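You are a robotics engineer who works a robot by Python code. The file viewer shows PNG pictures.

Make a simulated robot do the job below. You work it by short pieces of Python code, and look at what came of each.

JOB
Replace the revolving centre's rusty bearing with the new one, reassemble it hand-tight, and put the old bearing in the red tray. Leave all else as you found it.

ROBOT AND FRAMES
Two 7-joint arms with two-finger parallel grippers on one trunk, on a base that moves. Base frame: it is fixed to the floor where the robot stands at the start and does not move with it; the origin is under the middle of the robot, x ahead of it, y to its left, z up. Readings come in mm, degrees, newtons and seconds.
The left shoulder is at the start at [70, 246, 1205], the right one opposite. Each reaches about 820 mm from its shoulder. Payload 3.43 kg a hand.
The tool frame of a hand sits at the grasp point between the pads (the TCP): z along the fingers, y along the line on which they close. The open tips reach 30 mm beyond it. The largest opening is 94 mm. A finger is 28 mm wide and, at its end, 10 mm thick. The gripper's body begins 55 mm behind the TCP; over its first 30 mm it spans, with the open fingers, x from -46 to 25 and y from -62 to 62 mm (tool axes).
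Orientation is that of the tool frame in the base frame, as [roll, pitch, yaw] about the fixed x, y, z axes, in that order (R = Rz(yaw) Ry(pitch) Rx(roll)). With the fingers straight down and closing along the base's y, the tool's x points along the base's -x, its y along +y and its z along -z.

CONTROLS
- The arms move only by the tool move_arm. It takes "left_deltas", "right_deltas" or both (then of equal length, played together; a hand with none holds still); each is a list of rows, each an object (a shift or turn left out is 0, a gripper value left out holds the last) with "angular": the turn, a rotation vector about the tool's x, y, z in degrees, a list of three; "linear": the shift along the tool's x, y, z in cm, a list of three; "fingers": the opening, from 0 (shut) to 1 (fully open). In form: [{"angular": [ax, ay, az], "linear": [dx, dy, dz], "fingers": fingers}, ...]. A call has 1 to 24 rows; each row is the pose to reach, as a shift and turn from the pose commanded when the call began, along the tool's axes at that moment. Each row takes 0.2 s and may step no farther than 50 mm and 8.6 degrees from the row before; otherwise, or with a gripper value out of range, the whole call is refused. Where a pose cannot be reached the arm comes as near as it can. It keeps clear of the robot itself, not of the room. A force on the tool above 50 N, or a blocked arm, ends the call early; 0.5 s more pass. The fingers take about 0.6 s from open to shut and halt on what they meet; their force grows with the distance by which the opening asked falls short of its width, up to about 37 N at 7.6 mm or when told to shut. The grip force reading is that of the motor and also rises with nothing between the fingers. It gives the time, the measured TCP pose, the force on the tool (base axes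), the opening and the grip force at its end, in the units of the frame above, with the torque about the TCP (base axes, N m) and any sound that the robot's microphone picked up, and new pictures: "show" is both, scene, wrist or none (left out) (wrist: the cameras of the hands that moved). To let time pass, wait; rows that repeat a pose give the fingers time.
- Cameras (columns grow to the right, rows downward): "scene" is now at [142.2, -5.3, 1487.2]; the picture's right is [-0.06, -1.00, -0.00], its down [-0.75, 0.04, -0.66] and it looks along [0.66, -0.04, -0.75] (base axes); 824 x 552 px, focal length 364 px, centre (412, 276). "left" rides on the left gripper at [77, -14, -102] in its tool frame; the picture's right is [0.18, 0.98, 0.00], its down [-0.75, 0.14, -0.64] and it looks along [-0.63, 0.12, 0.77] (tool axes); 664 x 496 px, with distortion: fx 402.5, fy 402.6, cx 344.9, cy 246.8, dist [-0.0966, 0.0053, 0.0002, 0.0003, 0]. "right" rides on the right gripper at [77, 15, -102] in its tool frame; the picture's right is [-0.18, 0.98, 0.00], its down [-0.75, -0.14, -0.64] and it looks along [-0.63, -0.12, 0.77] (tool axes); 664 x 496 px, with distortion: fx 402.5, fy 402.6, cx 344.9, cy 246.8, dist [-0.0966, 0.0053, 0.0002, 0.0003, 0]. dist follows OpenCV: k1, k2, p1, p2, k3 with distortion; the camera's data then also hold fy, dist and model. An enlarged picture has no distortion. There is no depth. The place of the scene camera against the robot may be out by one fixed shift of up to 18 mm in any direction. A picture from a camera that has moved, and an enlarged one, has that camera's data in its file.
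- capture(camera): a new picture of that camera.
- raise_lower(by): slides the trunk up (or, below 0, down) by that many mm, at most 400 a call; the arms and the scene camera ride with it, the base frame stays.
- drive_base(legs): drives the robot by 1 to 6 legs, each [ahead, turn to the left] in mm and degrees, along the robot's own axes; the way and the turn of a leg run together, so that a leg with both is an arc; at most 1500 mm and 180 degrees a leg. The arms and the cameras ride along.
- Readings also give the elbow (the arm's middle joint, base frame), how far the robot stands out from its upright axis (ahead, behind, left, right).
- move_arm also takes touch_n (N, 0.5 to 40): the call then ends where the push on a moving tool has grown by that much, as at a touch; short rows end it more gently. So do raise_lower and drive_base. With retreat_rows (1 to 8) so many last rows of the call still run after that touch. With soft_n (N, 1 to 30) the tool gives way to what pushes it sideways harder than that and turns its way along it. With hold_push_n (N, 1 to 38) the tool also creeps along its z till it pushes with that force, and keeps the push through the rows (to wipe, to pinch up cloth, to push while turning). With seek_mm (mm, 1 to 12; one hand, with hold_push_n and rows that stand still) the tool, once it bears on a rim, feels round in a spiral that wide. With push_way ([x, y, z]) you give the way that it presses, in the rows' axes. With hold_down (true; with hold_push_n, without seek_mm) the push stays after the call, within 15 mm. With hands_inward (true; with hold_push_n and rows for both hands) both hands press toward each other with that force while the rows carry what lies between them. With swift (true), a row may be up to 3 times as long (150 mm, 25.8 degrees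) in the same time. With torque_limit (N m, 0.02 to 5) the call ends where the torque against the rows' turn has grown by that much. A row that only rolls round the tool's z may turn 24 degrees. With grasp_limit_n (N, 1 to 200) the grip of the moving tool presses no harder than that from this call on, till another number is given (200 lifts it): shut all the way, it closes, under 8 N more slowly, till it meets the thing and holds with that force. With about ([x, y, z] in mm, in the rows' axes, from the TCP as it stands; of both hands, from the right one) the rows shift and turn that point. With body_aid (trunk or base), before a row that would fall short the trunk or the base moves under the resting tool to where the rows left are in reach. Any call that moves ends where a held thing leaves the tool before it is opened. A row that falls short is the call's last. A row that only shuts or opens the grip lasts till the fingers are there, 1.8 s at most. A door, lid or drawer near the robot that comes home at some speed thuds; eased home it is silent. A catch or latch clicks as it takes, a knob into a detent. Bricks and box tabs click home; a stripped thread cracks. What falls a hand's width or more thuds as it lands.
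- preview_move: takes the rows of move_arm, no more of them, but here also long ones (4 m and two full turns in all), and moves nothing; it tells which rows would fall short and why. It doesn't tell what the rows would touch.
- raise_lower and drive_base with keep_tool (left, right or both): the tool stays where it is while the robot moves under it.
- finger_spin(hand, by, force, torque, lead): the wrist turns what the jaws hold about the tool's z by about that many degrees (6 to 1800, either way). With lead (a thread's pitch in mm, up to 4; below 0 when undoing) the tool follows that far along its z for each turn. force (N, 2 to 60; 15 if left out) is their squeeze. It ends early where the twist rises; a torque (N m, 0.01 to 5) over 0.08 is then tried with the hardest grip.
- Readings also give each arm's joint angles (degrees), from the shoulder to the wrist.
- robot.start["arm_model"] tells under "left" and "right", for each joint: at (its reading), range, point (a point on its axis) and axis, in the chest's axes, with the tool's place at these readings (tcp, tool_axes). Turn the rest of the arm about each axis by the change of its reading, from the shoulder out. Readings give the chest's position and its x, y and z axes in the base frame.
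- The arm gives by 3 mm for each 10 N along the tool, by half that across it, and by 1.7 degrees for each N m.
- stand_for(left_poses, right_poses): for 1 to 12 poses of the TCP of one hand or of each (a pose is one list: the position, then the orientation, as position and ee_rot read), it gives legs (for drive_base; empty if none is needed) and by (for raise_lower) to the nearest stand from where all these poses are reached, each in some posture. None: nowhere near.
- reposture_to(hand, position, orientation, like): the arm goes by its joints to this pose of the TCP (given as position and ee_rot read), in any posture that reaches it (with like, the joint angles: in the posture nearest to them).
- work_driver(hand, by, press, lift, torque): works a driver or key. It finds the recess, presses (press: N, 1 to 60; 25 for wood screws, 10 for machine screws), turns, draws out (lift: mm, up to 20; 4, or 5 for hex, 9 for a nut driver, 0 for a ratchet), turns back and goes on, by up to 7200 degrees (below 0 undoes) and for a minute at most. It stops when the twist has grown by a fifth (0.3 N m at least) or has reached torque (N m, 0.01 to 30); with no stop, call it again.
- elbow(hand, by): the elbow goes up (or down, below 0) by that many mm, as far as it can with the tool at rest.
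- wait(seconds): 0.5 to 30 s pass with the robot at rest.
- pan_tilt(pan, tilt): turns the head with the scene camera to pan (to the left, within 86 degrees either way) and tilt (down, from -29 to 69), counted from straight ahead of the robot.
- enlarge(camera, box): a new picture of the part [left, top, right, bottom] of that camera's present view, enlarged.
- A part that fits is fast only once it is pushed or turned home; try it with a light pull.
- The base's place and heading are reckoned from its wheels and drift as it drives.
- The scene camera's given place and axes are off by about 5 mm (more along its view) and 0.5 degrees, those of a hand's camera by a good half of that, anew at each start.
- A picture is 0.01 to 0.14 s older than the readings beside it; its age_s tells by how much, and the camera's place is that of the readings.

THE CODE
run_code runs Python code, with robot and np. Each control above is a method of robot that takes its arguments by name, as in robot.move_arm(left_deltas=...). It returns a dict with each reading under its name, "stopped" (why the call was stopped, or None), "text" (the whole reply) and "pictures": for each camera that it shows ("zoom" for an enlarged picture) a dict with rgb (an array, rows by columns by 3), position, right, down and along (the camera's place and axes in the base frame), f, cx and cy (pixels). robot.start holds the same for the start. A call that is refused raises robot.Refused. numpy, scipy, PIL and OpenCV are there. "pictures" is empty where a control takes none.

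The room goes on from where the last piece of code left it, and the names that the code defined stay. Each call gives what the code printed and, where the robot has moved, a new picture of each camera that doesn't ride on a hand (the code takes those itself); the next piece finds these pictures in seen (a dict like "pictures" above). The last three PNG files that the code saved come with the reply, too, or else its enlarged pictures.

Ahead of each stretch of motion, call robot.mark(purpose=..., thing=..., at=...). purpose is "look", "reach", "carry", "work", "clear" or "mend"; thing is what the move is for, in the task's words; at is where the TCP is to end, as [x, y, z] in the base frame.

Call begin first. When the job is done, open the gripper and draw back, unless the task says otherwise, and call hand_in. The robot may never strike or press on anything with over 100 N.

Request:
begin()

```text
The code runs in /workdir/runs/start0.
time_s: 0.0
left_position: [531.9, 113.9, 1143.6]
left_ee_rot: [179.9, 0.0, 180.0]
left_force: [-0.2, -0.4, 0.1]
left_wrist_torque: [0.02, -0.03, -0.01]
left_opening: 94.0
left_gripper_force: 0.0
left_joint angles: [148.3, 4.5, 26.0, 86.5, 4.1, -79.3, 50.5]
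left_elbow: [245.3, 255.6, 1436.4]
right_position: [369.6, -211.5, 1142.6]
right_ee_rot: [179.8, 0.1, -179.8]
right_force: [-0.1, -0.5, 0.1]
right_wrist_torque: [0.0, 0.0, 0.01]
right_opening: 93.9
right_gripper_force: 0.0
right_joint angles: [169.6, 44.4, 29.2, 128.7, -21.3, -86.0, 73.0]
right_elbow: [135.8, -438.2, 1412.3]
trunk travel left (down, up): [-785.0, 55.0]
robot x, y, heading: [1.2, -1.1, 0.1]
stands out: [591.0, 272.0, 321.0, 516.0]
chest position: [0.9, 0.1, 1204.6]
chest axes: [[1.0, 0.0, -0.0001], [0.0, 1.0, 0.0001], [0.0001, -0.0001, 1.0]]
head pan, tilt: [-3.3, 48.9]
at 0 s; pictures: scene
```

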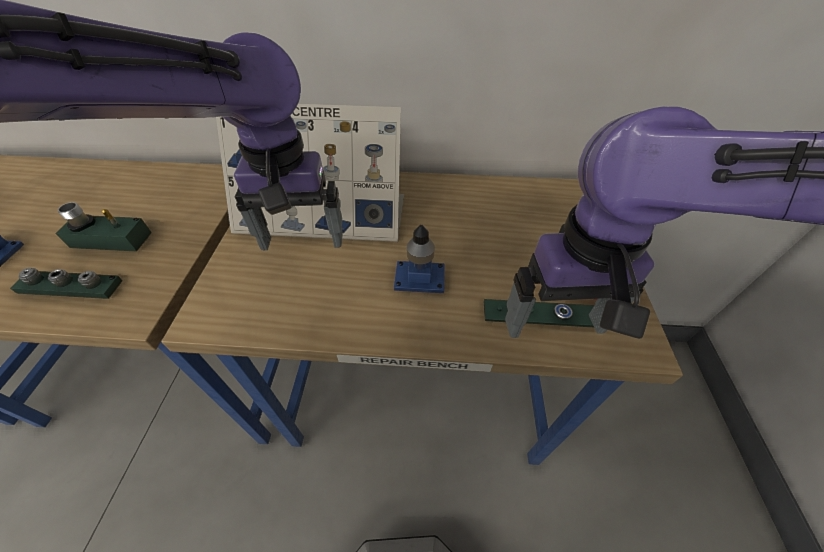

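```python
from PIL import Image
import json
def save(p,name):
    Image.fromarray(p['rgb']).save(name)
print(robot.start.keys())
print(robot.start['arm_model'])
r=robot.enlarge(camera='scene',box=[210,95,410,245]); save(r['pictures']['zoom'],'a.png')
r=robot.capture(camera='left'); print(r['text']); L0=r['pictures']['left']; save(L0,'b.png')
r=robot.capture(camera='right'); R0=r['pictures']['right']; save(R0,'c.png')
print({k:v for k,v in R0.items() if k!='rgb'})
S0=robot.start['pictures']['scene']
print({k:v for k,v in S0.items() if k!='rgb'})
```

```text
dict_keys(['stopped', 'text', 'time_s', 'left_position', 'left_ee_rot', 'left_force', 'left_wrist_torque', 'left_opening', 'left_gripper_force', 'left_joint angles', 'left_elbow', 'right_position', 'right_ee_rot', 'right_force', 'right_wrist_torque', 'right_opening', 'right_gripper_force', 'right_joint angles', 'right_elbow', 'trunk travel left (down, up)', 'robot x, y, heading', 'stands out', 'chest position', 'chest axes', 'head pan, tilt', 'pictures', 'arm_model'])
{'left': {'at': [148.32, 4.49, 26.05, 86.46, 4.09, -79.27, 50.49], 'range': [[-66.0, 170.0], [-23.0, 147.0], [-147.0, 147.0], [2.0, 144.0], [-164.0, 164.0], [-164.0, 164.0], [-172.0, 172.0]], 'point': [[69.8, 177.2, 0.1], [69.8, 246.4, 0.1], [115.3, 253.2, 73.8], [244.6, 256.1, 232.6], [345.8, 213.0, 216.8], [530.8, 114.7, 128.3], [530.8, 114.7, 73.3]], 'axis': [[0.0, -1.0, 0.0001], [-0.851, 0.0, 0.5251], [-0.5235, -0.0784, -0.8484], [0.3368, 0.8956, -0.2906], [-0.8135, 0.4322, 0.3892], [-0.6684, -0.5509, 0.4997], [-0.0007, 0.0, 1.0]], 'slides': [False, False, False, False, False, False, False], 'tcp': [530.9, 114.7, -61.7], 'tool_axes': [[-1.0, -0.0001, -0.0007], [-0.0001, 1.0, 0.0], [0.0007, 0.0, -1.0]]}, 'right': {'at': [169.6, 44.39, 29.17, 128.74, -21.28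, -85.97, 72.98], 'range': [[-66.0, 170.0], [-23.0, 147.0], [-147.0, 147.0], [2.0, 144.0], [-164.0, 164.0], [-164.0, 164.0], [-172.0, 172.0]], 'point': [[69.8, -177.0, 0.1], [69.8, -246.2, 0.1], [81.0, -306.9, 61.2], [134.5, -438.4, 208.9], [222.7, -372.2, 196.2], [367.7, -210.8, 127.7], [367.8, -210.8, 72.7]], 'axis': [[0.0, -1.0, 0.0001], [0.9836, 0.0, -0.1804], [0.1289, -0.6995, 0.7029], [-0.3692, 0.624, 0.6887], [0.6372, 0.7094, -0.3012], [0.8292, -0.2517, -0.4991], [0.0016, 0.0009, -1.0]], 'slides': [False, False, False, False, False, False, False], 'tcp': [368.0, -210.7, -62.3], 'tool_axes': [[-1.0, -0.0016, -0.0016], [-0.0016, 1.0, 0.0009], [0.0016, 0.0009, -1.0]]}}
taken
{'position': array([ 289.5, -195.4, 1244.5]), 'right': array([0.1833, 0.983 , 0.0018]), 'down': array([ 0.7535, -0.1417,  0.6421]), 'along': array([ 0.6315, -0.1164, -0.7667]), 'f': 402.5, 'cx': 344.9, 'cy': 246.8, 'fy': 402.6, 'dist': array([-0.0966,  0.0053,  0.0002,  0.0003,  0.    ]), 'model': 'radial', 'age_s': 0.119}
{'position': array([ 142.2,   -5.3, 1487.2]), 'right': array([-5.720e-02, -9.984e-01, -1.000e-04]), 'down': array([-0.7528,  0.0432, -0.6568]), 'along': array([ 0.6558, -0.0375, -0.754 ]), 'f': 364.2, 'cx': 412.0, 'cy': 276.0, 'age_s': 0.135}
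at 0 s; pictures: a.png, b.png, c.png
```

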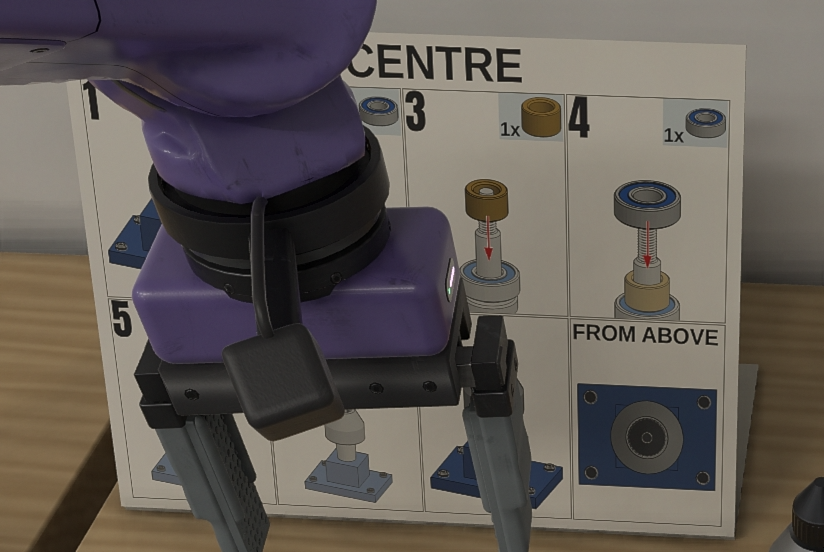

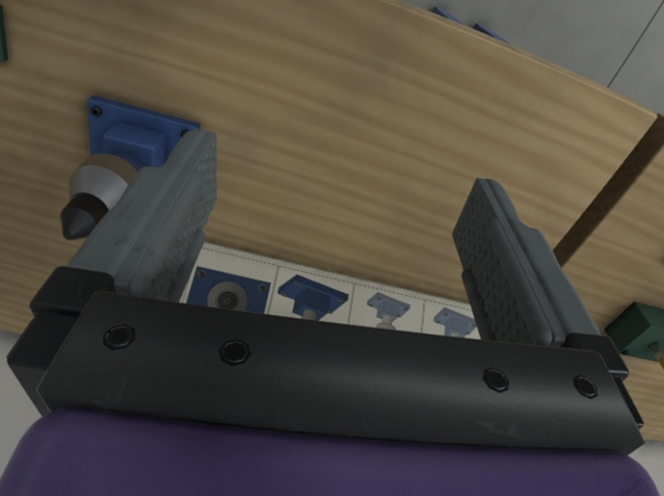

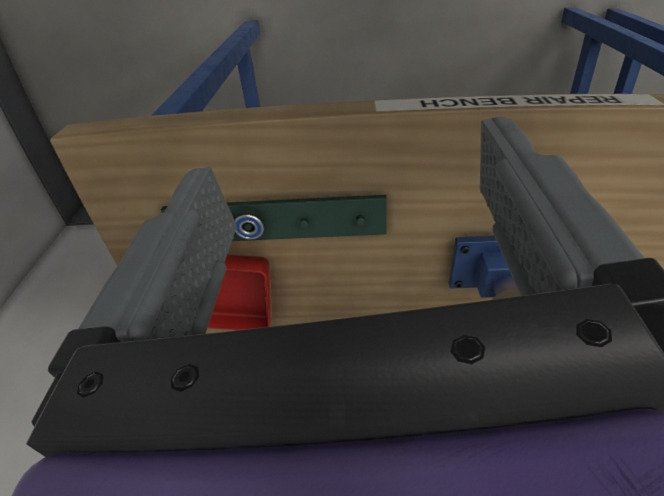

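```python
r=robot.enlarge(camera='scene',box=[360,215,480,305]); Z1=r['pictures']['zoom']; save(Z1,'a.png'); print({k:v for k,v in Z1.items() if k!='rgb'}, Z1['rgb'].shape)
r=robot.enlarge(camera='scene',box=[470,230,690,370]); save(r['pictures']['zoom'],'b.png')
r=robot.enlarge(camera='scene',box=[0,190,170,310]); save(r['pictures']['zoom'],'c.png')
```

```text
{'position': array([ 142.2,   -5.3, 1487.2]), 'right': array([-5.720e-02, -9.984e-01, -1.000e-04]), 'down': array([-0.7528,  0.0432, -0.6568]), 'along': array([ 0.6558, -0.0375, -0.754 ]), 'f': 2233.5, 'cx': 362.9, 'cy': 374.1, 'age_s': 0.135} (552, 824, 3)
at 0 s; pictures: a.png, b.png, c.png
```

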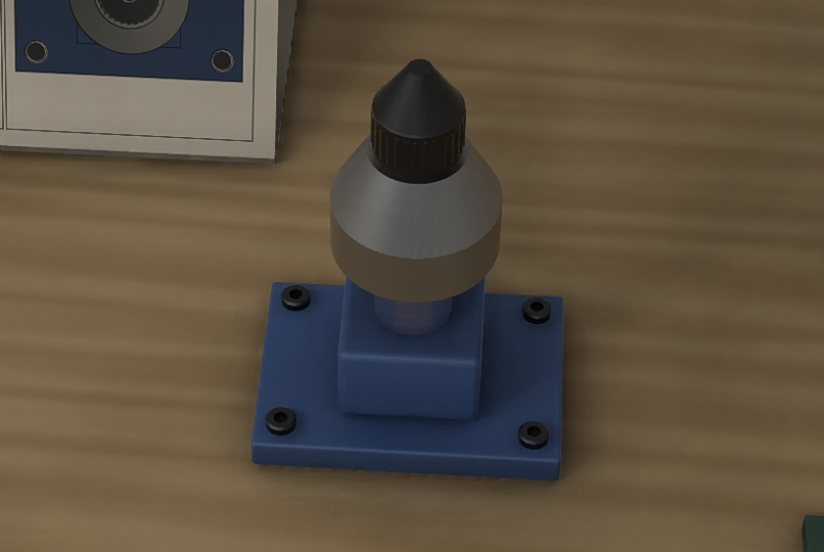

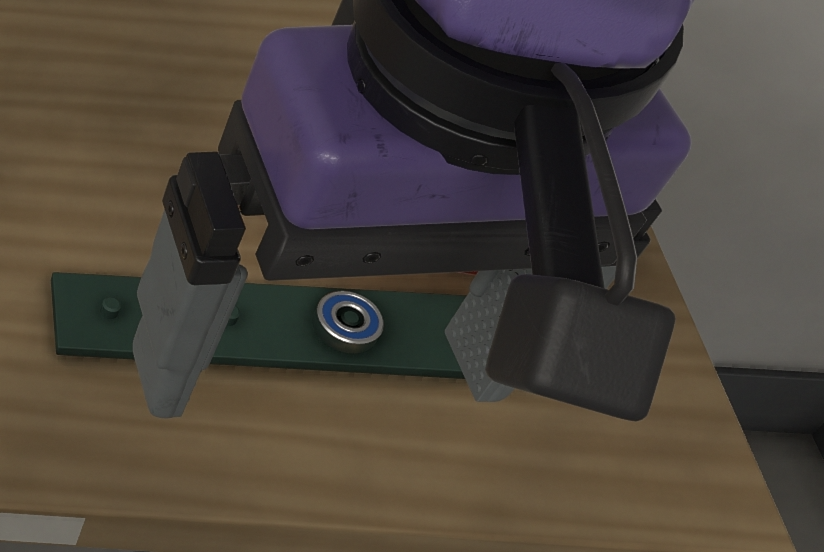

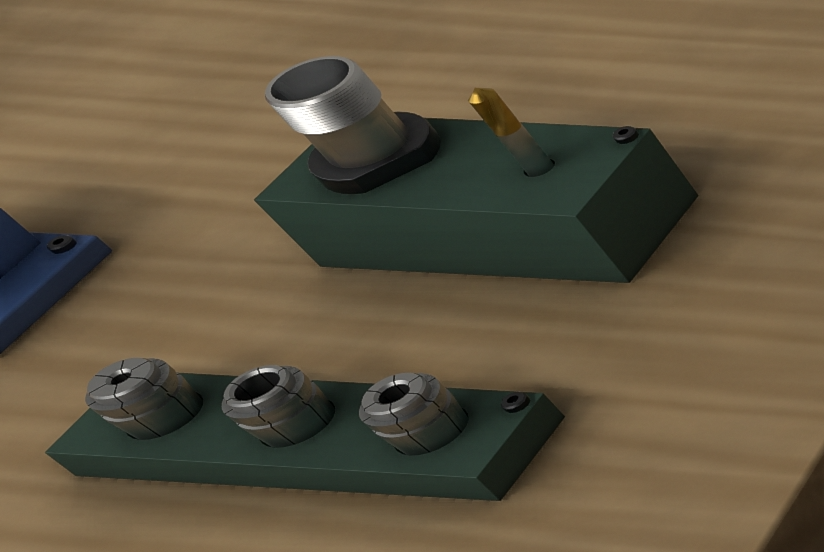

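```python
def meta(p): return {k:v for k,v in p.items() if k!='rgb'}
def zoom(cam,box,name=None):
    p=robot.enlarge(camera=cam,box=box)['pictures']['zoom']
    if name: save(p,name)
    return p
ZL=zoom('left',[30,85,230,255],'a.png'); print(meta(ZL),ZL['rgb'].shape)
ZR=zoom('right',[150,170,400,340],'b.png'); print(meta(ZR))
ZL2=zoom('left',[180,230,490,345],'c.png')
```

```text
{'position': array([ 453.3,  100.7, 1244.3]), 'right': array([-0.1849,  0.9828, -0.0018]), 'down': array([0.7522, 0.1427, 0.6433]), 'along': array([ 0.6325,  0.1176, -0.7657]), 'f': 1079.4, 'cx': 949.1, 'cy': 474.6, 'age_s': 0.126} (498, 664, 3)
{'position': array([ 289.5, -195.4, 1244.5]), 'right': array([0.1833, 0.983 , 0.0018]), 'down': array([ 0.7535, -0.1417,  0.6421]), 'along': array([ 0.6315, -0.1164, -0.7667]), 'f': 1043.2, 'cx': 520.2, 'cy': 226.9, 'age_s': 0.119}
at 0 s; pictures: a.png, b.png, c.png
```

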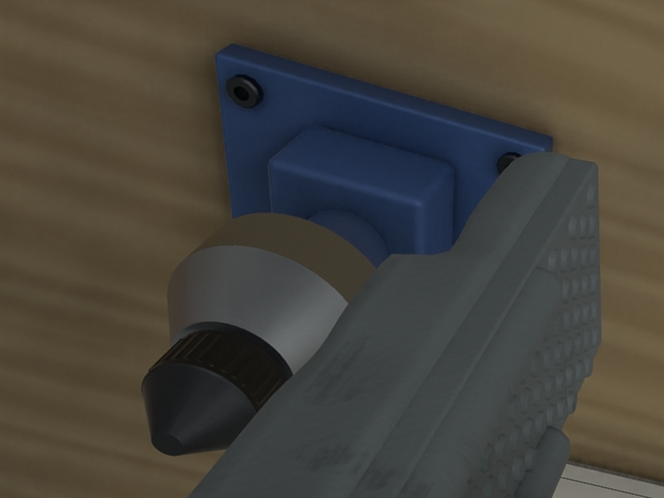

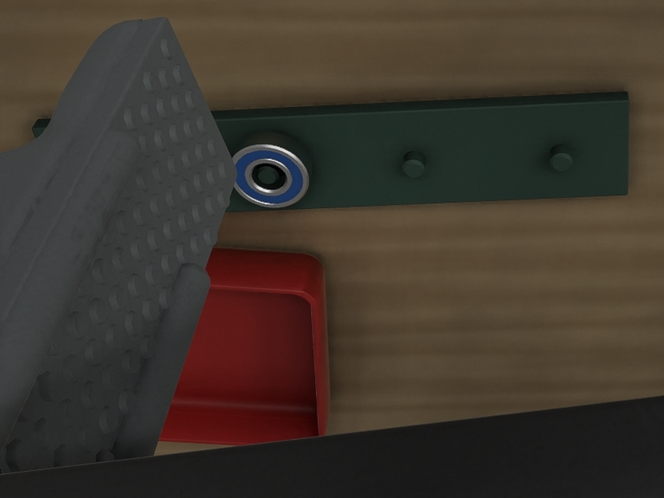

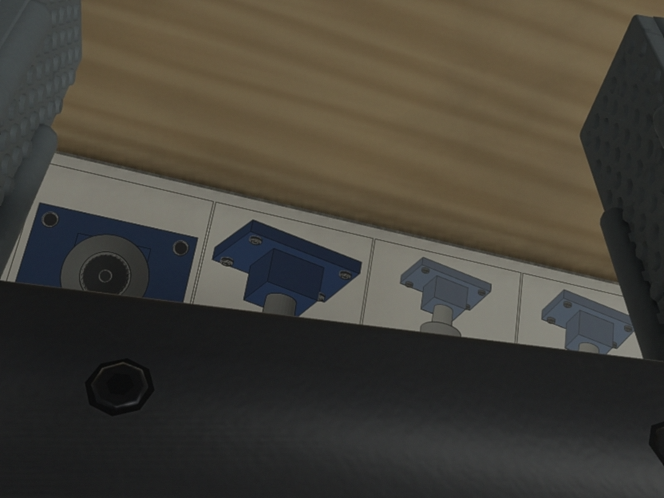

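```python
import cv2
from scipy.spatial.transform import Rotation as Rot
def ray(p,u,v):
    if 'dist' in p and p.get('dist') is not None:
        K=np.array([[p['f'],0,p['cx']],[0,p.get('fy',p['f']),p['cy']],[0,0,1]])
        x,y=cv2.undistortPoints(np.array([[[u,v]]],float),K,np.array(p['dist']))[0,0]
    else:
        x=(u-p['cx'])/p['f']; y=(v-p['cy'])/p.get('fy',p['f'])
    d=np.array(p['right'])*x+np.array(p['down'])*y+np.array(p['along'])
    return np.array(p['position'],float), d/np.linalg.norm(d)
def tri(*obs):
    A=np.zeros((3,3));b=np.zeros(3);rs=[]
    for p,u,v in obs:
        o,d=ray(p,u,v);M=np.eye(3)-np.outer(d,d);A+=M;b+=M@o;rs.append((o,M))
    X=np.linalg.solve(A,b)
    return X.round(1),[round(float(np.linalg.norm(M@(X-o))),1) for o,M in rs]
def onz(p,u,v,z):
    o,d=ray(p,u,v);return (o+d*(z-o[2])/d[2]).round(1)
def proj(p,X):
    d=np.array(X,float)-p['position'];x=d@p['right']/(d@p['along']);y=d@p['down']/(d@p['along'])
    if p.get('dist') is not None:
        k1,k2,p1,p2,k3=p['dist'];r2=x*x+y*y;s=1+k1*r2+k2*r2*r2
        x,y=x*s+2*p1*x*y+p2*(r2+2*x*x),y*s+p1*(r2+2*y*y)+2*p2*x*y
    return np.array([p['cx']+p['f']*x,p['cy']+p.get('fy',p['f'])*y])
print('tip',tri((Z1,420,66),(ZL,171,444)))
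print('screw front right',tri((Z1,533,431),(ZL,241,92)))
ZR2=zoom('right',[430,215,540,305],'a.png')
Z2=zoom('scene',[475,280,605,345],'b.png')
Z3=zoom('scene',[300,110,410,185],'c.png')
```

```text
tip (array([ 643.4,  -50.7, 1046.7]), [1.5, 1.5])
screw front right (array([613.5, -89.7, 914.9]), [1.6, 1.6])
at 0 s; pictures: a.png, b.png, c.png
```

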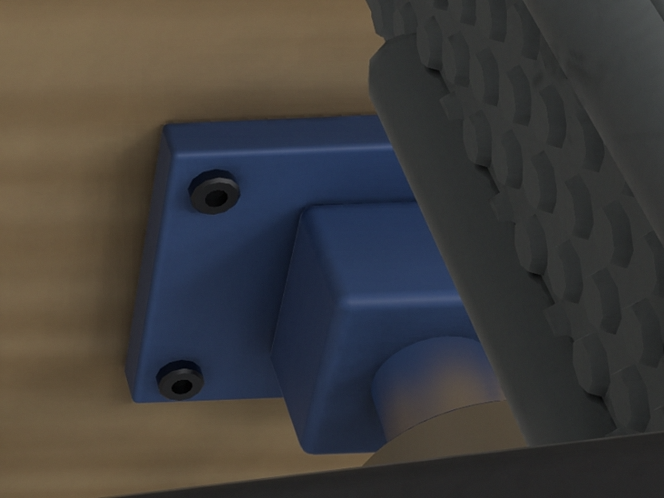

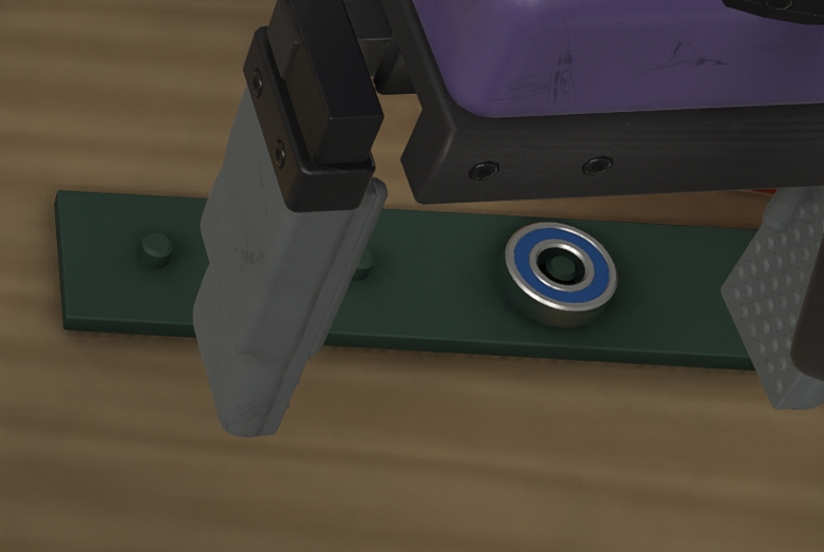

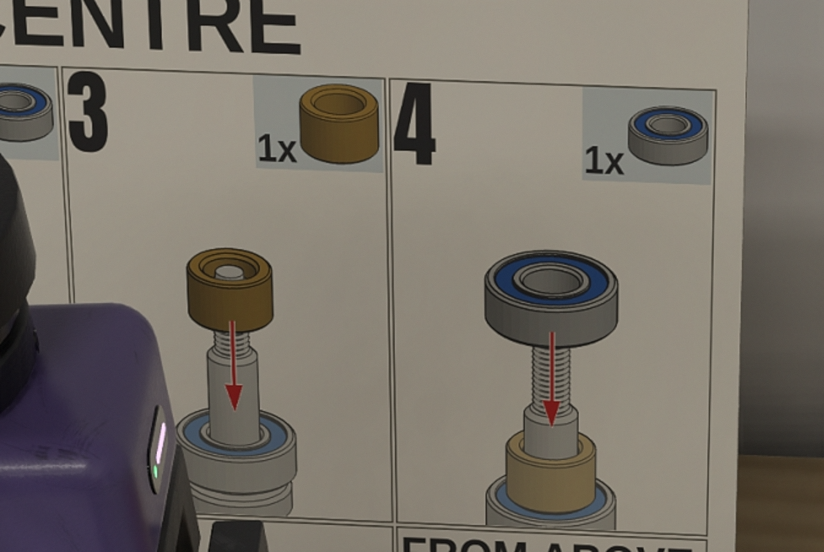

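```python
print('screw FR L+R',tri((ZR2,215,196),(ZL,241,92)))
print('screw FR S+R',tri((ZR2,215,196),(Z1,533,431)))
print('screw BR S+R',tri((ZR2,181,384),(Z1,537,306)))
print('bearing',tri((ZR,269,176),(Z2,561,265)))
print('peg1',tri((ZR,562,160),(Z2,156,244)))
for z in (900,905,910):
  print(z,'plate bottom corners',onz(Z1,253,462,z),onz(Z1,557,479,z), onz(ZR2,166,123,z), onz(ZL,232,44,z))
  print(z,'rack',onz(Z2,64,329,z),onz(ZR,628,92,z),onz(ZR,38,120,z))
print('screws',[onz(Z1,u,v,915) for u,v in [(295,294),(537,306),(280,417),(533,431)]])
print('peg2',onz(ZR,413,167,915),onz(ZR,562,160,915),onz(ZR,269,176,919))
print(robot.start['text'])
```

```text
screw FR L+R (array([ 629.6, -110.3,  877.1]), [3.9, 3.9])
screw FR S+R (array([671.9, -99.2, 833.3]), [5.3, 5.3])
screw BR S+R (array([ 739. , -107.8,  831.4]), [4.4, 4.4])
bearing (array([ 661.9, -426.1,  716.9]), [7.1, 7.1])
peg1 (array([ 616.8, -232.8,  808.5]), [6.9, 6.9])
900 plate bottom corners [615.8   4.7 900. ] [602.7 -96.8 900. ] [ 582.2 -124.6  900. ] [606.8 -99.  900. ]
900 rack [ 530.1 -168.9  900. ] [ 513.7 -194.   900. ] [ 483.6 -425.4  900. ]
905 plate bottom corners [611.8   4.6 905. ] [598.8 -96.  905. ] [ 578.  -125.6  905. ] [604.6 -96.1 905. ]
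905 rack [ 526.8 -167.5  905. ] [ 510.5 -194.   905. ] [ 480.8 -422.   905. ]
910 plate bottom corners [607.7   4.6 910. ] [594.8 -95.2 910. ] [ 573.7 -126.6  910. ] [602.3 -93.2 910. ]
910 rack [ 523.5 -166.1  910. ] [ 507.2 -194.   910. ] [ 478.  -418.7  910. ]
screws [array([678.4, -12.1, 915. ]), array([667.9, -96.2, 915. ]), array([622.5,  -5. , 915. ]), array([611.6, -88.8, 915. ])]
peg2 [ 522.9 -281.2  915. ] [ 530.4 -223.1  915. ] [ 514.  -336.5  919. ]
time_s: 0.0
left_position: [531.9, 113.9, 1143.6]
left_ee_rot: [179.9, 0.0, 180.0]
left_force: [-0.2, -0.4, 0.1]
left_wrist_torque: [0.02, -0.03, -0.01]
left_opening: 94.0
left_gripper_force: 0.0
left_joint angles: [148.3, 4.5, 26.0, 86.5, 4.1, -79.3, 50.5]
left_elbow: [245.3, 255.6, 1436.4]
right_position: [369.6, -211.5, 1142.6]
right_ee_rot: [179.8, 0.1, -179.8]
right_force: [-0.1, -0.5, 0.1]
right_wrist_torque: [0.0, 0.0, 0.01]
right_opening: 93.9
right_gripper_force: 0.0
right_joint angles: [169.6, 44.4, 29.2, 128.7, -21.3, -86.0, 73.0]
right_elbow: [135.8, -438.2, 1412.3]
trunk travel left (down, up): [-785.0, 55.0]
robot x, y, heading: [1.2, -1.1, 0.1]
stands out: [591.0, 272.0, 321.0, 516.0]
chest position: [0.9, 0.1, 1204.6]
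chest axes: [[1.0, 0.0, -0.0001], [0.0, 1.0, 0.0001], [0.0001, -0.0001, 1.0]]
head pan, tilt: [-3.3, 48.9]
at 0 s; pictures: none, as the robot has not moved
```

```python
def Rm(rpy): return Rot.from_euler('xyz',rpy,degrees=True).as_matrix()
st=robot.start
def toolpt(st,h,p): return np.array(st[h+'_position'])+Rm(st[h+'_ee_rot'])@np.array(p,float)
def overlay(p,pts,name,lines=None):
    im=p['rgb'].copy()
    for X in pts:
        u,v=proj(p,X); cv2.drawMarker(im,(int(round(u)),int(round(v))),(255,0,0),cv2.MARKER_CROSS,9,1)
    for ln in (lines or []):
        q=np.array([proj(p,X) for X in ln]); cv2.polylines(im,[(q*16).round().astype(np.int32)],False,(0,255,0),1,cv2.LINE_AA,4)
    Image.fromarray(im).save(name)
ZA=zoom('scene',[235,185,355,260]); ZB=zoom('scene',[495,260,635,345])
tips=[(0,47,30),(0,57,30),(0,-47,30),(0,-57,30),(0,47,0),(0,-47,0)]
overlay(ZA,[toolpt(st,'left',t) for t in tips],'a.png')
overlay(ZB,[toolpt(st,'right',t) for t in tips],'b.png')
overlay(R0,[toolpt(st,'right',t) for t in tips],'c.png')
for h,P in (('left',L0),('right',R0)):
    R=Rm(st[h+'_ee_rot']); print(R.T@(P['position']-st[h+'_position']),R.T@P['right'],R.T@P['down'],R.T@P['along'])
```

```text
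[  78.6         -13.02422533 -100.72288496] [0.1849     0.98279536 0.00351531] [-0.7522      0.14382255 -0.64304996] [-0.6325      0.11626342  0.76590408]
[  79.86534164   16.73558779 -101.98174987] [-0.18673305  0.98235334  0.00195497] [-0.75412031 -0.14209171 -0.64128469] [-0.62975074 -0.12128304  0.76738161]
at 0 s; pictures: a.png, b.png, c.png
```

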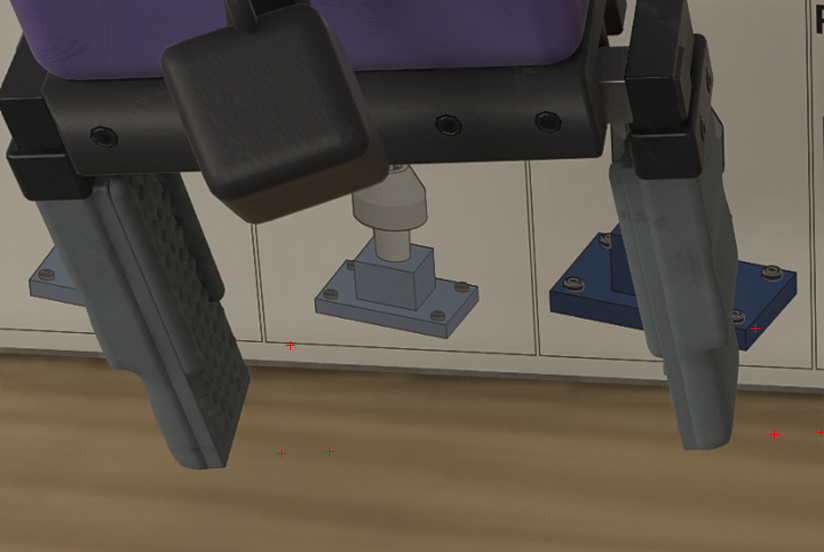

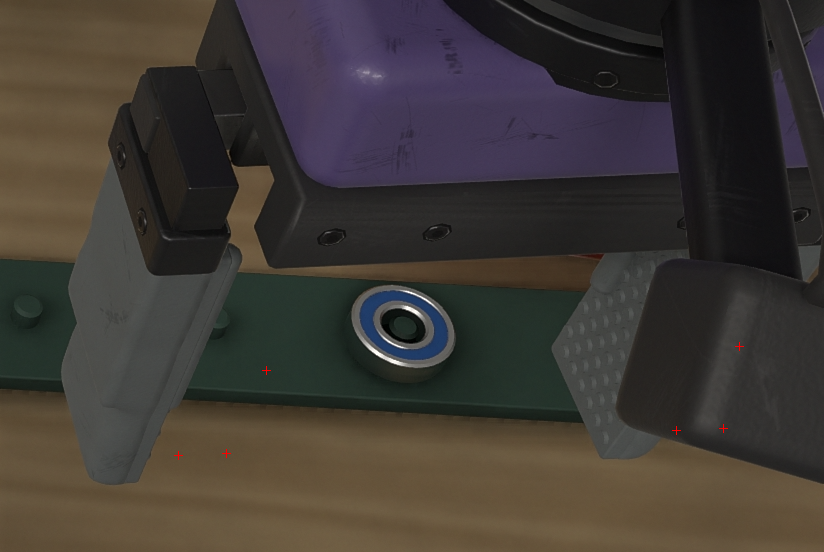

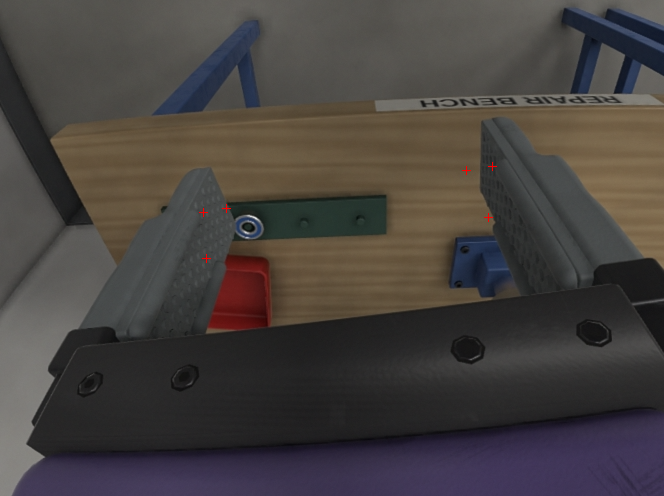

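```python
def sheet(ps,name,cols=2):
    ims=[p['rgb'] if isinstance(p,dict) else p for p in ps]
    h=max(i.shape[0] for i in ims);w=max(i.shape[1] for i in ims)
    rows=(len(ims)+cols-1)//cols
    out=np.zeros((rows*h,cols*w,3),np.uint8)
    for k,i in enumerate(ims): out[(k//cols)*h:(k//cols)*h+i.shape[0],(k%cols)*w:(k%cols)*w+i.shape[1]]=i
    Image.fromarray(out).save(name)
def bright(p,g=0.6):
    im=p['rgb'] if isinstance(p,dict) else p
    return (255*(im/255.)**g).astype(np.uint8)
RF1=zoom('right',[150,150,290,255]);RF2=zoom('right',[430,105,570,210])
LF1=zoom('left',[130,115,270,220]);LF2=zoom('left',[410,165,550,270])
sheet([bright(RF1),bright(RF2)],'a.png');sheet([bright(LF1),bright(LF2)],'b.png')
sheet([bright(R0),bright(L0)],'c.png')
```

```text
at 0 s; pictures: a.png, b.png, c.png
```

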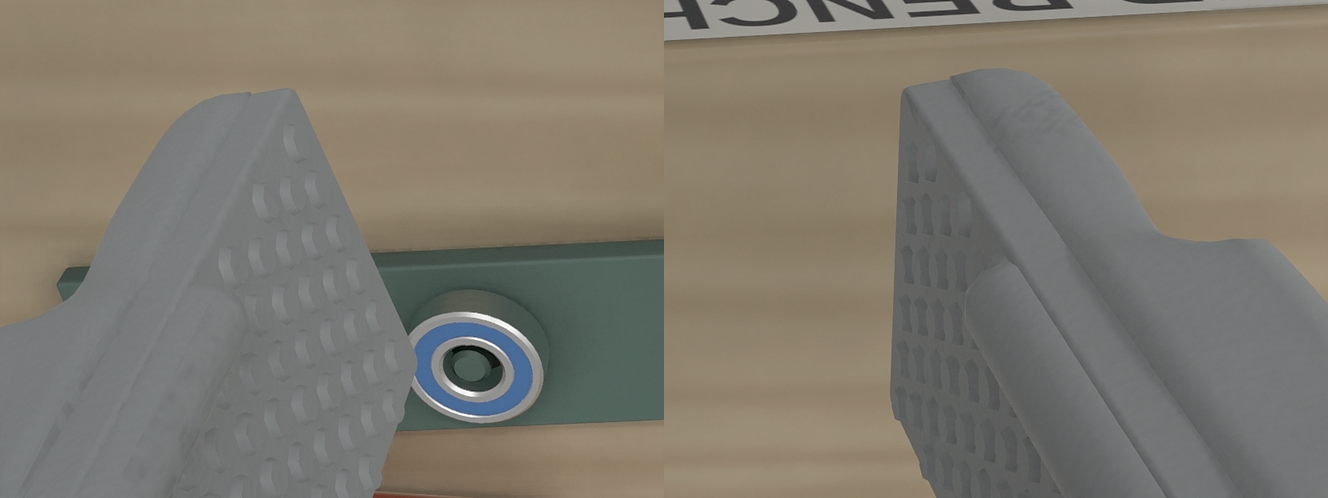

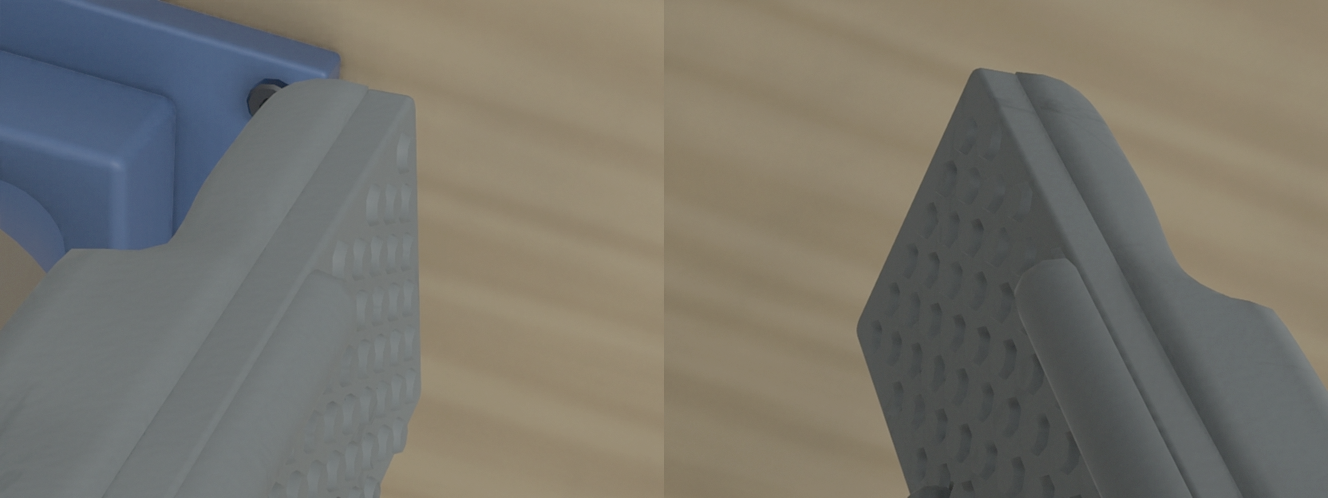

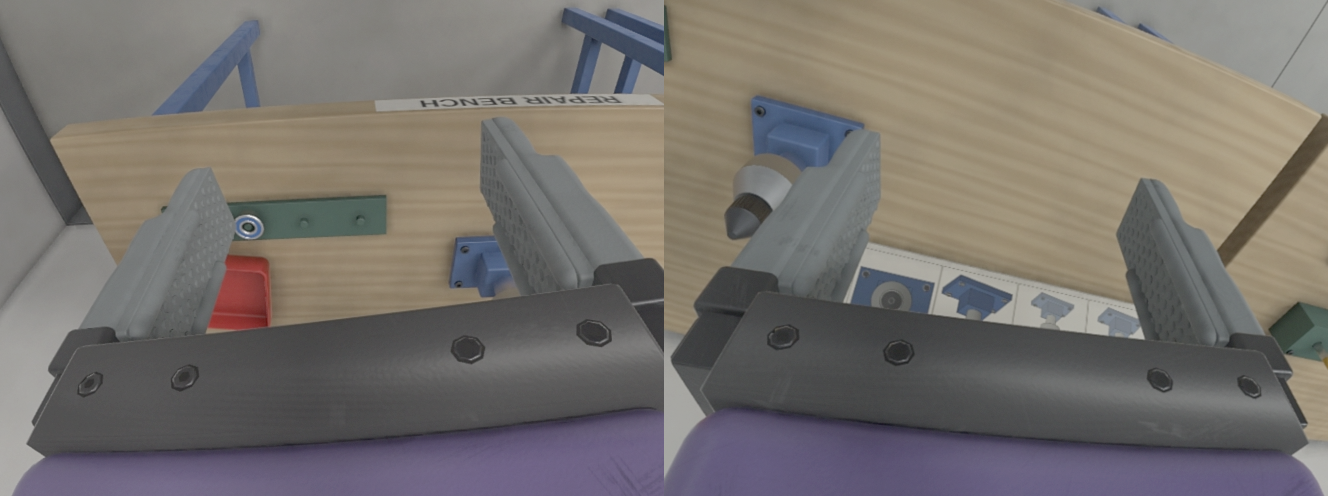

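```python
from scipy.optimize import least_squares
def corr(p,c):
    # c: 3 shifts + 3 rotvec(deg) in the camera's axes
    A=np.array([p['right'],p['down'],p['along']]).T
    U,_,Vt=np.linalg.svd(A);A=U@Vt
    q=dict(p);q['position']=np.array(p['position'])+A@c[:3]
    B=A@Rot.from_rotvec(np.radians(c[3:6])).as_matrix()
    q['right'],q['down'],q['along']=B[:,0],B[:,1],B[:,2]
    return q
W={'sFR':[('s',Z1,533,431),('l',ZL,241,92),('r',ZR2,215,196)],
   'sBR':[('s',Z1,537,306),('r',ZR2,181,384)],
   'sFL':[('s',Z1,280,417),('l',LF1,271,104)],
   'tip':[('s',Z1,420,66),('l',ZL,171,444)],
   'brg':[('s',Z2,561,265),('r',ZR,269,176)],
   'peg1':[('s',Z2,156,244),('r',ZR,562,160)],
   'rackc':[('s',Z2,64,329),('r',ZR,628,92)],
   'platec':[('s',Z1,557,479),('r',ZR2,166,123),('l',ZL,232,44)],
   'tabc':[('s',S0,682,375),('r',R0,52,138)],
   'lab':[('s',S0,493,365),('r',R0,376,112)],
   'tabl':[('s',S0,161,341),('l',L0,657,116)]}
names=list(W)
def gpts(g):
    w,y,z,sx,sz,s1,s2=g
    return {'a':(w,-y,z),'b':(-w,-y,z),'c':(w,y,z),'d':(-w,y,z),'1':(sx,-s2,sz),'2':(sx,-s1,sz),'3':(sx,s1,sz),'4':(sx,s2,sz)}
G=[('right','r',RF1,'a',294,88),('right','r',RF1,'b',418,362),('right','r',RF2,'c',902-664,88),('right','r',RF2,'d',890-664,400),
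   ('left','l',LF1,'a',414,96),('left','l',LF1,'b',421,393),('left','l',LF2,'c',976-664,67),('left','l',LF2,'d',856-664,328),
   ('right','r',R0,'1',89.5,383),('right','r',R0,'2',184.5,377),('right','r',R0,'3',468,349),('right','r',R0,'4',594,332),
   ('left','l',L0,'1',118.5,336),('left','l',L0,'2',234.5,352),('left','l',L0,'3',496,379),('left','l',L0,'4',586,386),
   ('left','s',ZA,'4',104,136),('left','s',ZA,'2',448,125),('left','s',ZA,'1',548,121),('left','s',ZA,'c',225,468),('left','s',ZA,'d',250,378),('left','s',ZA,'a',683,449),
   ('right','s',ZB,'4',331,237),('right','s',ZB,'3',437,232),('right','s',ZB,'1',800,214),('right','s',ZB,'c',137,483),('right','s',ZB,'a',603,459),('right','s',ZB,'b',551,348)]
def res(x):
    C={'s':x[:6],'l':x[6:12],'r':x[12:18]};g=x[18:25];X=x[25:].reshape(-1,3);r=[]
    for i,n in enumerate(names):
        for c,p,u,v in W[n]: r+=list((proj(corr(p,C[c]),X[i])-(u,v))/p['f']/(0.001 if p['f']>500 else 0.004))
    gp=gpts(g)
    for h,c,p,k,u,v in G: r+=list((proj(corr(p,C[c]),toolpt(st,h,gp[k]))-(u,v))/p['f']/(0.002))
    r+=list(x[:3]/12)+list(x[3:6]/.5)+list(x[6:9]/2.5)+list(x[9:12]/.3)+list(x[12:15]/2.5)+list(x[15:18]/.3)
    r+=[(g[0]-14)/1,(g[1]-47)/2,(g[2]-30)/1]
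    return np.array(r)
x0=np.r_[np.zeros(18),14,47,30,20,-55,25,40,np.concatenate([tri(*[o[1:] for o in W[n]])[0] for n in names])]
s=least_squares(res,x0,loss='soft_l1');np.set_printoptions(suppress=True,precision=2,linewidth=150)
print(s.cost);print(s.x[:18].reshape(3,6));print(s.x[18:25])
for n,X in zip(names,s.x[25:].reshape(-1,3)):print(n,X)
print(res(s.x))
```

```text
7.920343308882962
[[20.25  3.85 -2.84 -0.24 -0.06 -0.09]
 [-1.47 -0.13 -0.49  0.11  0.14  0.08]
 [-2.13  1.84  6.89 -0.58 -0.04 -0.16]]
[ 13.72  47.97  29.91  24.55 -64.3   21.76  39.67]
sFR [ 632.56 -113.47  876.73]
sBR [ 692.47 -120.88  876.37]
sFL [642.6  -23.98 878.2 ]
tip [ 668.84  -72.88 1016.55]
brg [ 550.79 -358.19  877.68]
peg1 [ 567.93 -230.58  874.59]
rackc [ 545.88 -198.08  862.34]
platec [ 622.48 -121.24  861.88]
tabc [ 407.79 -537.01  860.78]
lab [ 452.31 -196.63  853.43]
tabl [535.05 447.51 858.78]
[ 0.54 -0.01  0.02  0.11  0.21 -0.16 -0.    0.01 -0.    0.01 -0.07  0.1  -0.04  0.04 -0.05  0.36 -0.04  0.13 -0.01  0.05 -0.    0.03 -0.04  0.57
  0.    0.32 -0.01 -0.64 -0.04 -0.34 -0.22 -0.24 -0.2   0.28  0.13 -0.29 -0.21  0.25 -0.13  0.17 -0.13 -0.36 -0.1  -0.2   0.3   0.25  0.16  0.17
 -0.11 -0.08  0.2  -0.21  0.04  0.25  0.14  0.19  0.11 -0.01 -0.06  0.26 -0.13 -0.31  0.05 -0.3   0.2   0.63 -0.14 -0.2  -0.34 -0.54  0.18  0.13
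 -0.04  0.21  0.02 -0.41  0.18  0.19 -0.22  0.13 -0.53 -0.02  0.13 -0.08  0.25  0.07 -0.24 -0.12 -0.09 -0.06  0.19  0.24  0.04 -0.1   0.17 -0.06
 -0.03  0.33 -0.09 -0.26 -0.11 -0.06  0.21 -0.19  1.69  0.32 -0.24 -0.48 -0.11 -0.19 -0.59 -0.05 -0.2   0.35  0.46  0.26 -0.85  0.74  2.76 -1.92
 -0.12 -0.52 -0.28  0.48 -0.09]
at 0 s; pictures: none, as the robot has not moved
```

```python
def res2(x):
    r=res(x); n=len(r)
    r[n-3-12+2]*=0.45; r[n-3-6+2]*=0.45
    return r
s=least_squares(res2,s.x,loss='soft_l1')
print(s.x[:18].reshape(3,6));print(s.x[18:25])
for n,X in zip(names,s.x[25:].reshape(-1,3)):print(n,X)
CAL={'scene':s.x[:6].copy(),'left':s.x[6:12].copy(),'right':s.x[12:18].copy()}
GP=s.x[18:25].copy(); WP=dict(zip(names,s.x[25:].reshape(-1,3)))
def circ(c,r,z,n=60): 
    t=np.linspace(0,2*np.pi,n);return np.c_[c[0]+r*np.cos(t),c[1]+r*np.sin(t),np.full(n,z)]
def fitcirc(obs,c=None,z=None,r=None,x0=None):
    # obs: list of (pic,[(u,v)..]); horizontal circle
    def un(x):
        x=list(x);cc=c if c is not None else (x[0],x[1]); zz=z if z is not None else x[2]; rr=r if r is not None else x[3]
        return cc,zz,rr
    def f(x):
        cc,zz,rr=un(x);out=[]
        for p,pts in obs:
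            for u,v in pts:
                o,d=ray(p,u,v);P=o+d*(zz-o[2])/d[2];out.append(np.hypot(P[0]-cc[0],P[1]-cc[1])-rr)
        return np.r_[out,1e-5*(x-np.array(x0))]
    q=least_squares(f,np.array(x0,float));cc,zz,rr=un(q.x);return np.array([cc[0],cc[1],zz,rr]),np.abs(q.fun).max().round(2)
z1=corr(Z1,CAL['scene']);zl=corr(ZL,CAL['left']);c0=WP['tip'][:2]
print('nut knurl top',fitcirc([(z1,[(372,110),(385,129),(418,138),(450,130),(465,112)])],c=c0,x0=[0,0,1000,15]))
print('nut bottom',fitcirc([(z1,[(373,158),(388,175),(418,182),(448,175),(464,158)])],c=c0,x0=[0,0,980,15]))
print('cone shoulder',fitcirc([(z1,[(331,205),(360,245),(415,260),(470,247),(502,207)])],c=c0,x0=[0,0,950,28]))
print('cone bottom',fitcirc([(z1,[(332,250),(360,287),(415,302),(470,288),(499,252)])],c=c0,x0=[0,0,930,28]))
print('shank bottom',fitcirc([(z1,[(375,312),(390,330),(413,335),(438,329),(451,312)])],c=c0,x0=[0,0,910,13]))
zr=corr(RF1,CAL['right']);z2=corr(Z2,CAL['scene'])
print('new brg',fitcirc([(zr,[(466,311),(543,375),(485,422),(412,385),(420,324),(520,328)]),(z2,[(505,256),(552,222),(617,272),(572,310)])],x0=[550,-358,878,17]))
print('bore',fitcirc([(zr,[(443,363),(470,343),(505,370),(478,392)])],z=WP['brg'][2],x0=[550,-358,878,7]))
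zr=corr(ZR,CAL['right'])
zp=WP['peg1'][2]
print('pegs',onz(zr,562,160,zp),onz(zr,413,167,zp),onz(corr(RF1,CAL['right']),470,366,zp),'peg r',onz(zr,552,160,zp)-onz(zr,572,160,zp))
print('rack top',tri((zr,628,195),(z2,57,191)),tri((zr,628,99),(z2,63,317)),onz(zr,33,128,868))
print('tray',[onz(zr,u,v,890) for u,v in [(325,295),(210,287),(326,440),(165,443)]],[onz(zr,u,v,861) for u,v in [(318,254),(215,248),(316,405),(175,402)]])
s0=corr(S0,CAL['scene'])
print('card',onz(s0,398,241,861),onz(s0,231,234,861))
print('legs',onz(s0,533,463,0),onz(s0,298,445,0),onz(s0,265,443,0))
```

```text
[[20.24  3.89 -2.64 -0.25 -0.06 -0.09]
 [-1.49 -0.21 -0.24  0.11  0.14  0.08]
 [-2.11  1.76  7.14 -0.57 -0.04 -0.16]]
[ 13.7   47.92  30.02  24.48 -64.06  21.75  39.66]
sFR [ 632.69 -113.49  876.37]
sBR [ 692.63 -120.9   875.97]
sFL [642.72 -23.97 877.85]
tip [ 668.98  -72.89 1016.22]
brg [ 550.95 -358.3   877.25]
peg1 [ 568.06 -230.62  874.22]
rackc [ 546.   -198.11  861.96]
platec [ 622.61 -121.26  861.51]
tabc [ 407.82 -537.02  860.56]
lab [ 452.39 -196.66  853.07]
tabl [535.08 447.51 858.57]
nut knurl top (array([668.98, -72.89, 999.68,  15.13]), np.float64(0.31))
nut bottom (array([668.98, -72.89, 980.59,  15.47]), np.float64(0.2))
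cone shoulder (array([668.98, -72.89, 958.21,  28.84]), np.float64(0.19))
cone bottom (array([668.98, -72.89, 938.05,  28.94]), np.float64(0.15))
shank bottom (array([668.98, -72.89, 904.28,  13.67]), np.float64(0.32))
new brg (array([ 549.6 , -357.25,  879.16,   17.4 ]), np.float64(0.47))
bore (array([ 551.1 , -358.16,  877.25,    7.71]), np.float64(0.04))
pegs [ 567.9 -230.6  874.2] [ 559.8 -295.6  874.2] [ 552.5 -360.3  874.2] peg r [-1.6 -8.6  0. ]
rack top (array([ 597. , -204.5,  868.1]), [0.5, 0.5]) (array([ 549.9, -198.5,  862. ]), [0.1, 0.1]) [ 513.7 -454.3  868. ]
tray [array([ 613.8, -350.5,  890. ]), array([ 599.1, -401.5,  890. ]), array([ 717.8, -382.5,  890. ]), array([ 704.6, -468.3,  890. ])] [array([ 612.7, -358. ,  861. ]), array([ 599.9, -406.1,  861. ]), array([ 721.8, -393.9,  861. ]), array([ 705. , -470.5,  861. ])]
card [792. -27. 861.] [840.6 392.5 861. ]
legs [ 471.4 -497.     0. ] [584.  389.2   0. ] [598.4 517.6   0. ]
at 0 s; pictures: none, as the robot has not moved
```

```python
print(robot.stand_for(left_poses=[[669,-73,1012,180,0,180],[669,-73,1100,180,0,180]],right_poses=[[669,-73,960,180,0,180],[669,-73,1080,180,0,180],[544,-425,900,180,0,180],[568,-230,900,180,0,180]])['text'])
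LOG=[]
def upd(r,show=None):
    global st
    st=r;LOG.append(r)
    if r.get('stopped'): print('STOPPED:',r['stopped'])
    for h in ([show] if isinstance(show,str) else (show or [])):
        print(h,r[h+'_position'],r[h+'_ee_rot'],'F',r[h+'_force'],'T',r[h+'_wrist_torque'],'open',r[h+'_opening'],'grip',r[h+'_gripper_force'],'t',r['time_s'])
    for k in r:
        if 'sound' in k or 'heard' in k: print(k,r[k])
    return r
robot.mark(purpose='reach',thing="revolving centre's point nut",at=[672,114,1143])
r=upd(robot.drive_base(legs=[[140,0]]));print(r['text'])
S1=r['pictures']['scene'];print(meta(S1))
def zoomat(cam,X,half,name=None):
    p=robot.capture(camera=cam)['pictures'][cam];u,v=proj(corr(p,CAL[cam]),X);H,Wd=p['rgb'].shape[:2]
    hv=half*H/Wd;u=min(max(u,half),Wd-half);v=min(max(v,hv),H-hv)
    z=zoom(cam,[int(round(u-half)),int(round(v-hv)),int(round(u+half)),int(round(v+hv))],name);return z
R1=robot.capture(camera='right')['pictures']['right'];L1=robot.capture(camera='left')['pictures']['left'];st1=st
sheet([L1,R1],'b.png')
for h,P in (('left',L1),('right',R1)):
    R=Rm(st[h+'_ee_rot']); print(R.T@(P['position']-st[h+'_position']),R.T@P['right']*100,R.T@P['down']*100,R.T@P['along']*100)
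Z4=zoomat('scene',[669,-73,940],75)
overlay(corr(Z4,CAL['scene']),[WP[k] for k in ('tip','sFR','sBR','sFL')],'a.png',[circ(c0,15.2,999.7),circ(c0,28.9,958.2)])
```

```text
legs: [[225.0, 0.0]]
by: 0.0
time_s: 2.1
left_position: [671.0, 115.8, 1144.1]
left_ee_rot: [179.9, 0.1, 180.0]
left_force: [0.6, -0.2, -0.1]
left_wrist_torque: [-0.03, -0.04, -0.01]
left_opening: 94.0
left_gripper_force: 0.1
left_joint angles: [148.3, 4.5, 26.1, 86.5, 4.1, -79.3, 50.5]
left_elbow: [390.1, 260.4, 1438.0]
right_position: [507.7, -210.6, 1142.5]
right_ee_rot: [179.8, 0.1, -179.8]
right_force: [-0.5, -0.2, 0.0]
right_wrist_torque: [-0.01, -0.01, 0.01]
right_opening: 93.9
right_gripper_force: 0.1
right_joint angles: [169.6, 44.4, 29.2, 128.7, -21.3, -86.0, 73.0]
right_elbow: [274.3, -437.4, 1414.1]
trunk travel left (down, up): [-785.0, 55.0]
robot x, y, heading: [140.3, 2.5, 0.1]
stands out: [590.0, 272.0, 321.0, 516.0]
chest position: [138.8, -0.5, 1205.2]
chest axes: [[1.0, -0.0005, 0.0009], [0.0005, 1.0, 0.0001], [-0.0009, -0.0001, 1.0]]
head pan, tilt: [-3.3, 48.9]
{'position': array([ 280.7,   -4.5, 1487.3]), 'right': array([-0.06, -1.  , -0.  ]), 'down': array([-0.75,  0.04, -0.66]), 'along': array([ 0.66, -0.04, -0.75]), 'f': 364.2, 'cx': 412.0, 'cy': 276.0, 'age_s': 0.125}
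[  78.83  -15.73 -100.27] [18.42 98.29  0.21] [-75.38  14.27 -64.13] [-63.07  11.66  76.73]
[  79.36   16.44 -103.08] [-18.64  98.25   0.25] [-75.29 -14.13 -64.28] [-63.12 -12.17  76.61]
at 2 s; pictures: scene, b.png, a.png
```

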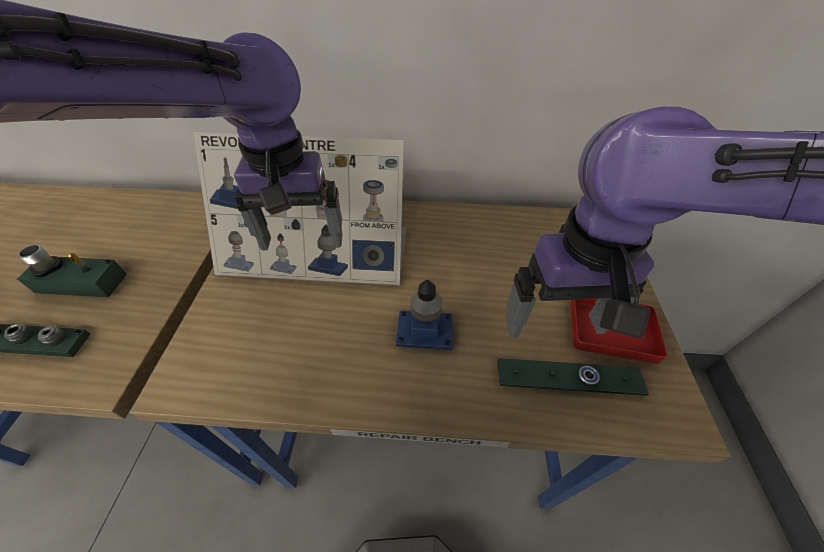

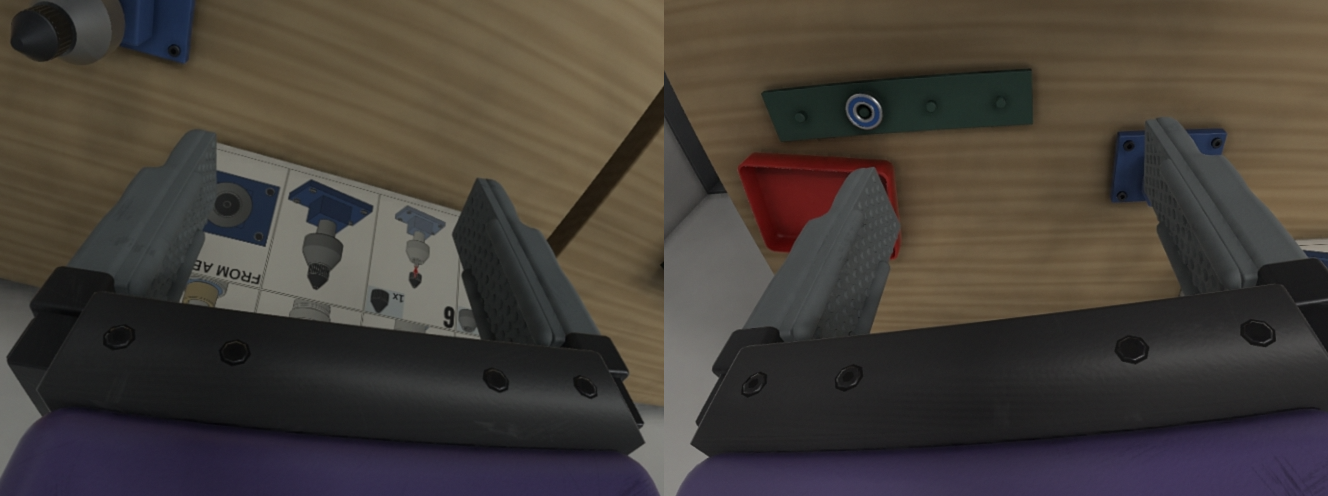

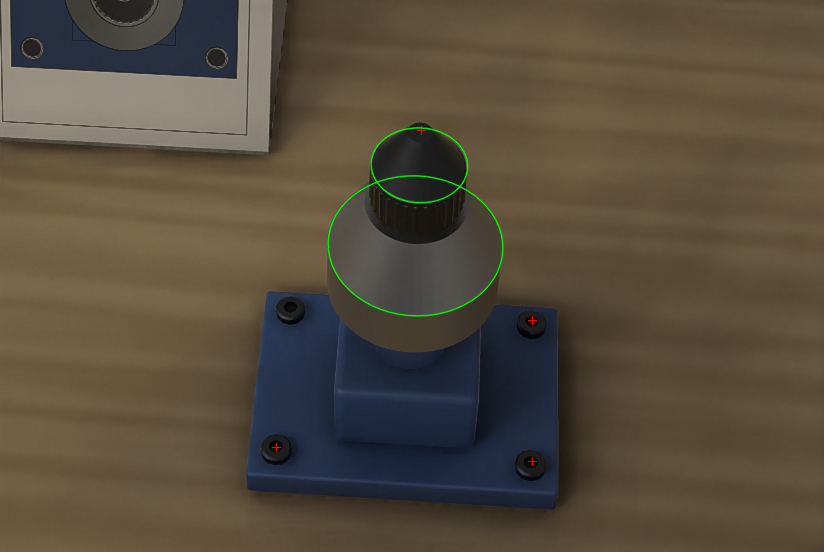

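```python
print(L1['position']-L0['position'],R1['position']-R0['position'],S1['position']-S0['position'])
print((L1['right']-L0['right'])*1000,(R1['right']-R0['right'])*1000,(S1['right']-S0['right'])*1000)
def rowto(h,P,rpy,p0=None,R0_=None):
    p0=np.array(st[h+'_position']) if p0 is None else p0;R=Rm(st[h+'_ee_rot']) if R0_ is None else R0_
    return {'linear':list(R.T@(np.array(P)-p0)/10),'angular':list(np.degrees(Rot.from_matrix(R.T@Rm(rpy)).as_rotvec()))}
D=[180,0,180]
print(robot.preview_move(left_deltas=[rowto('left',[669,-73,1100],D),rowto('left',[669,-73,1012],D)])['text'])
print(robot.preview_move(right_deltas=[rowto('right',P,D) for P in ([669,-73,1100],[669,-73,965],[669,-73,1070],[568,-230,950],[568,-230,898],[544,-425,898],[650,-440,900])])['text'])
zoom('scene',[190,125,410,290],'a.png');zoom('scene',[195,140,275,215],'b.png')
p=zoom('left',[200,160,480,345]);Image.fromarray(bright(p)[::-1,::-1]).save('c.png')
```

```text
[138.7  -0.8  -0.1] [138.6   0.6   1. ] [138.5   0.8   0.1]
[0.7 0.1 1.1] [-0.3  0.1 -0.5] [-0.5  0.1 -0.1]
every row is in reach
every row is in reach
at 2 s; pictures: scene, a.png, b.png, c.png
```

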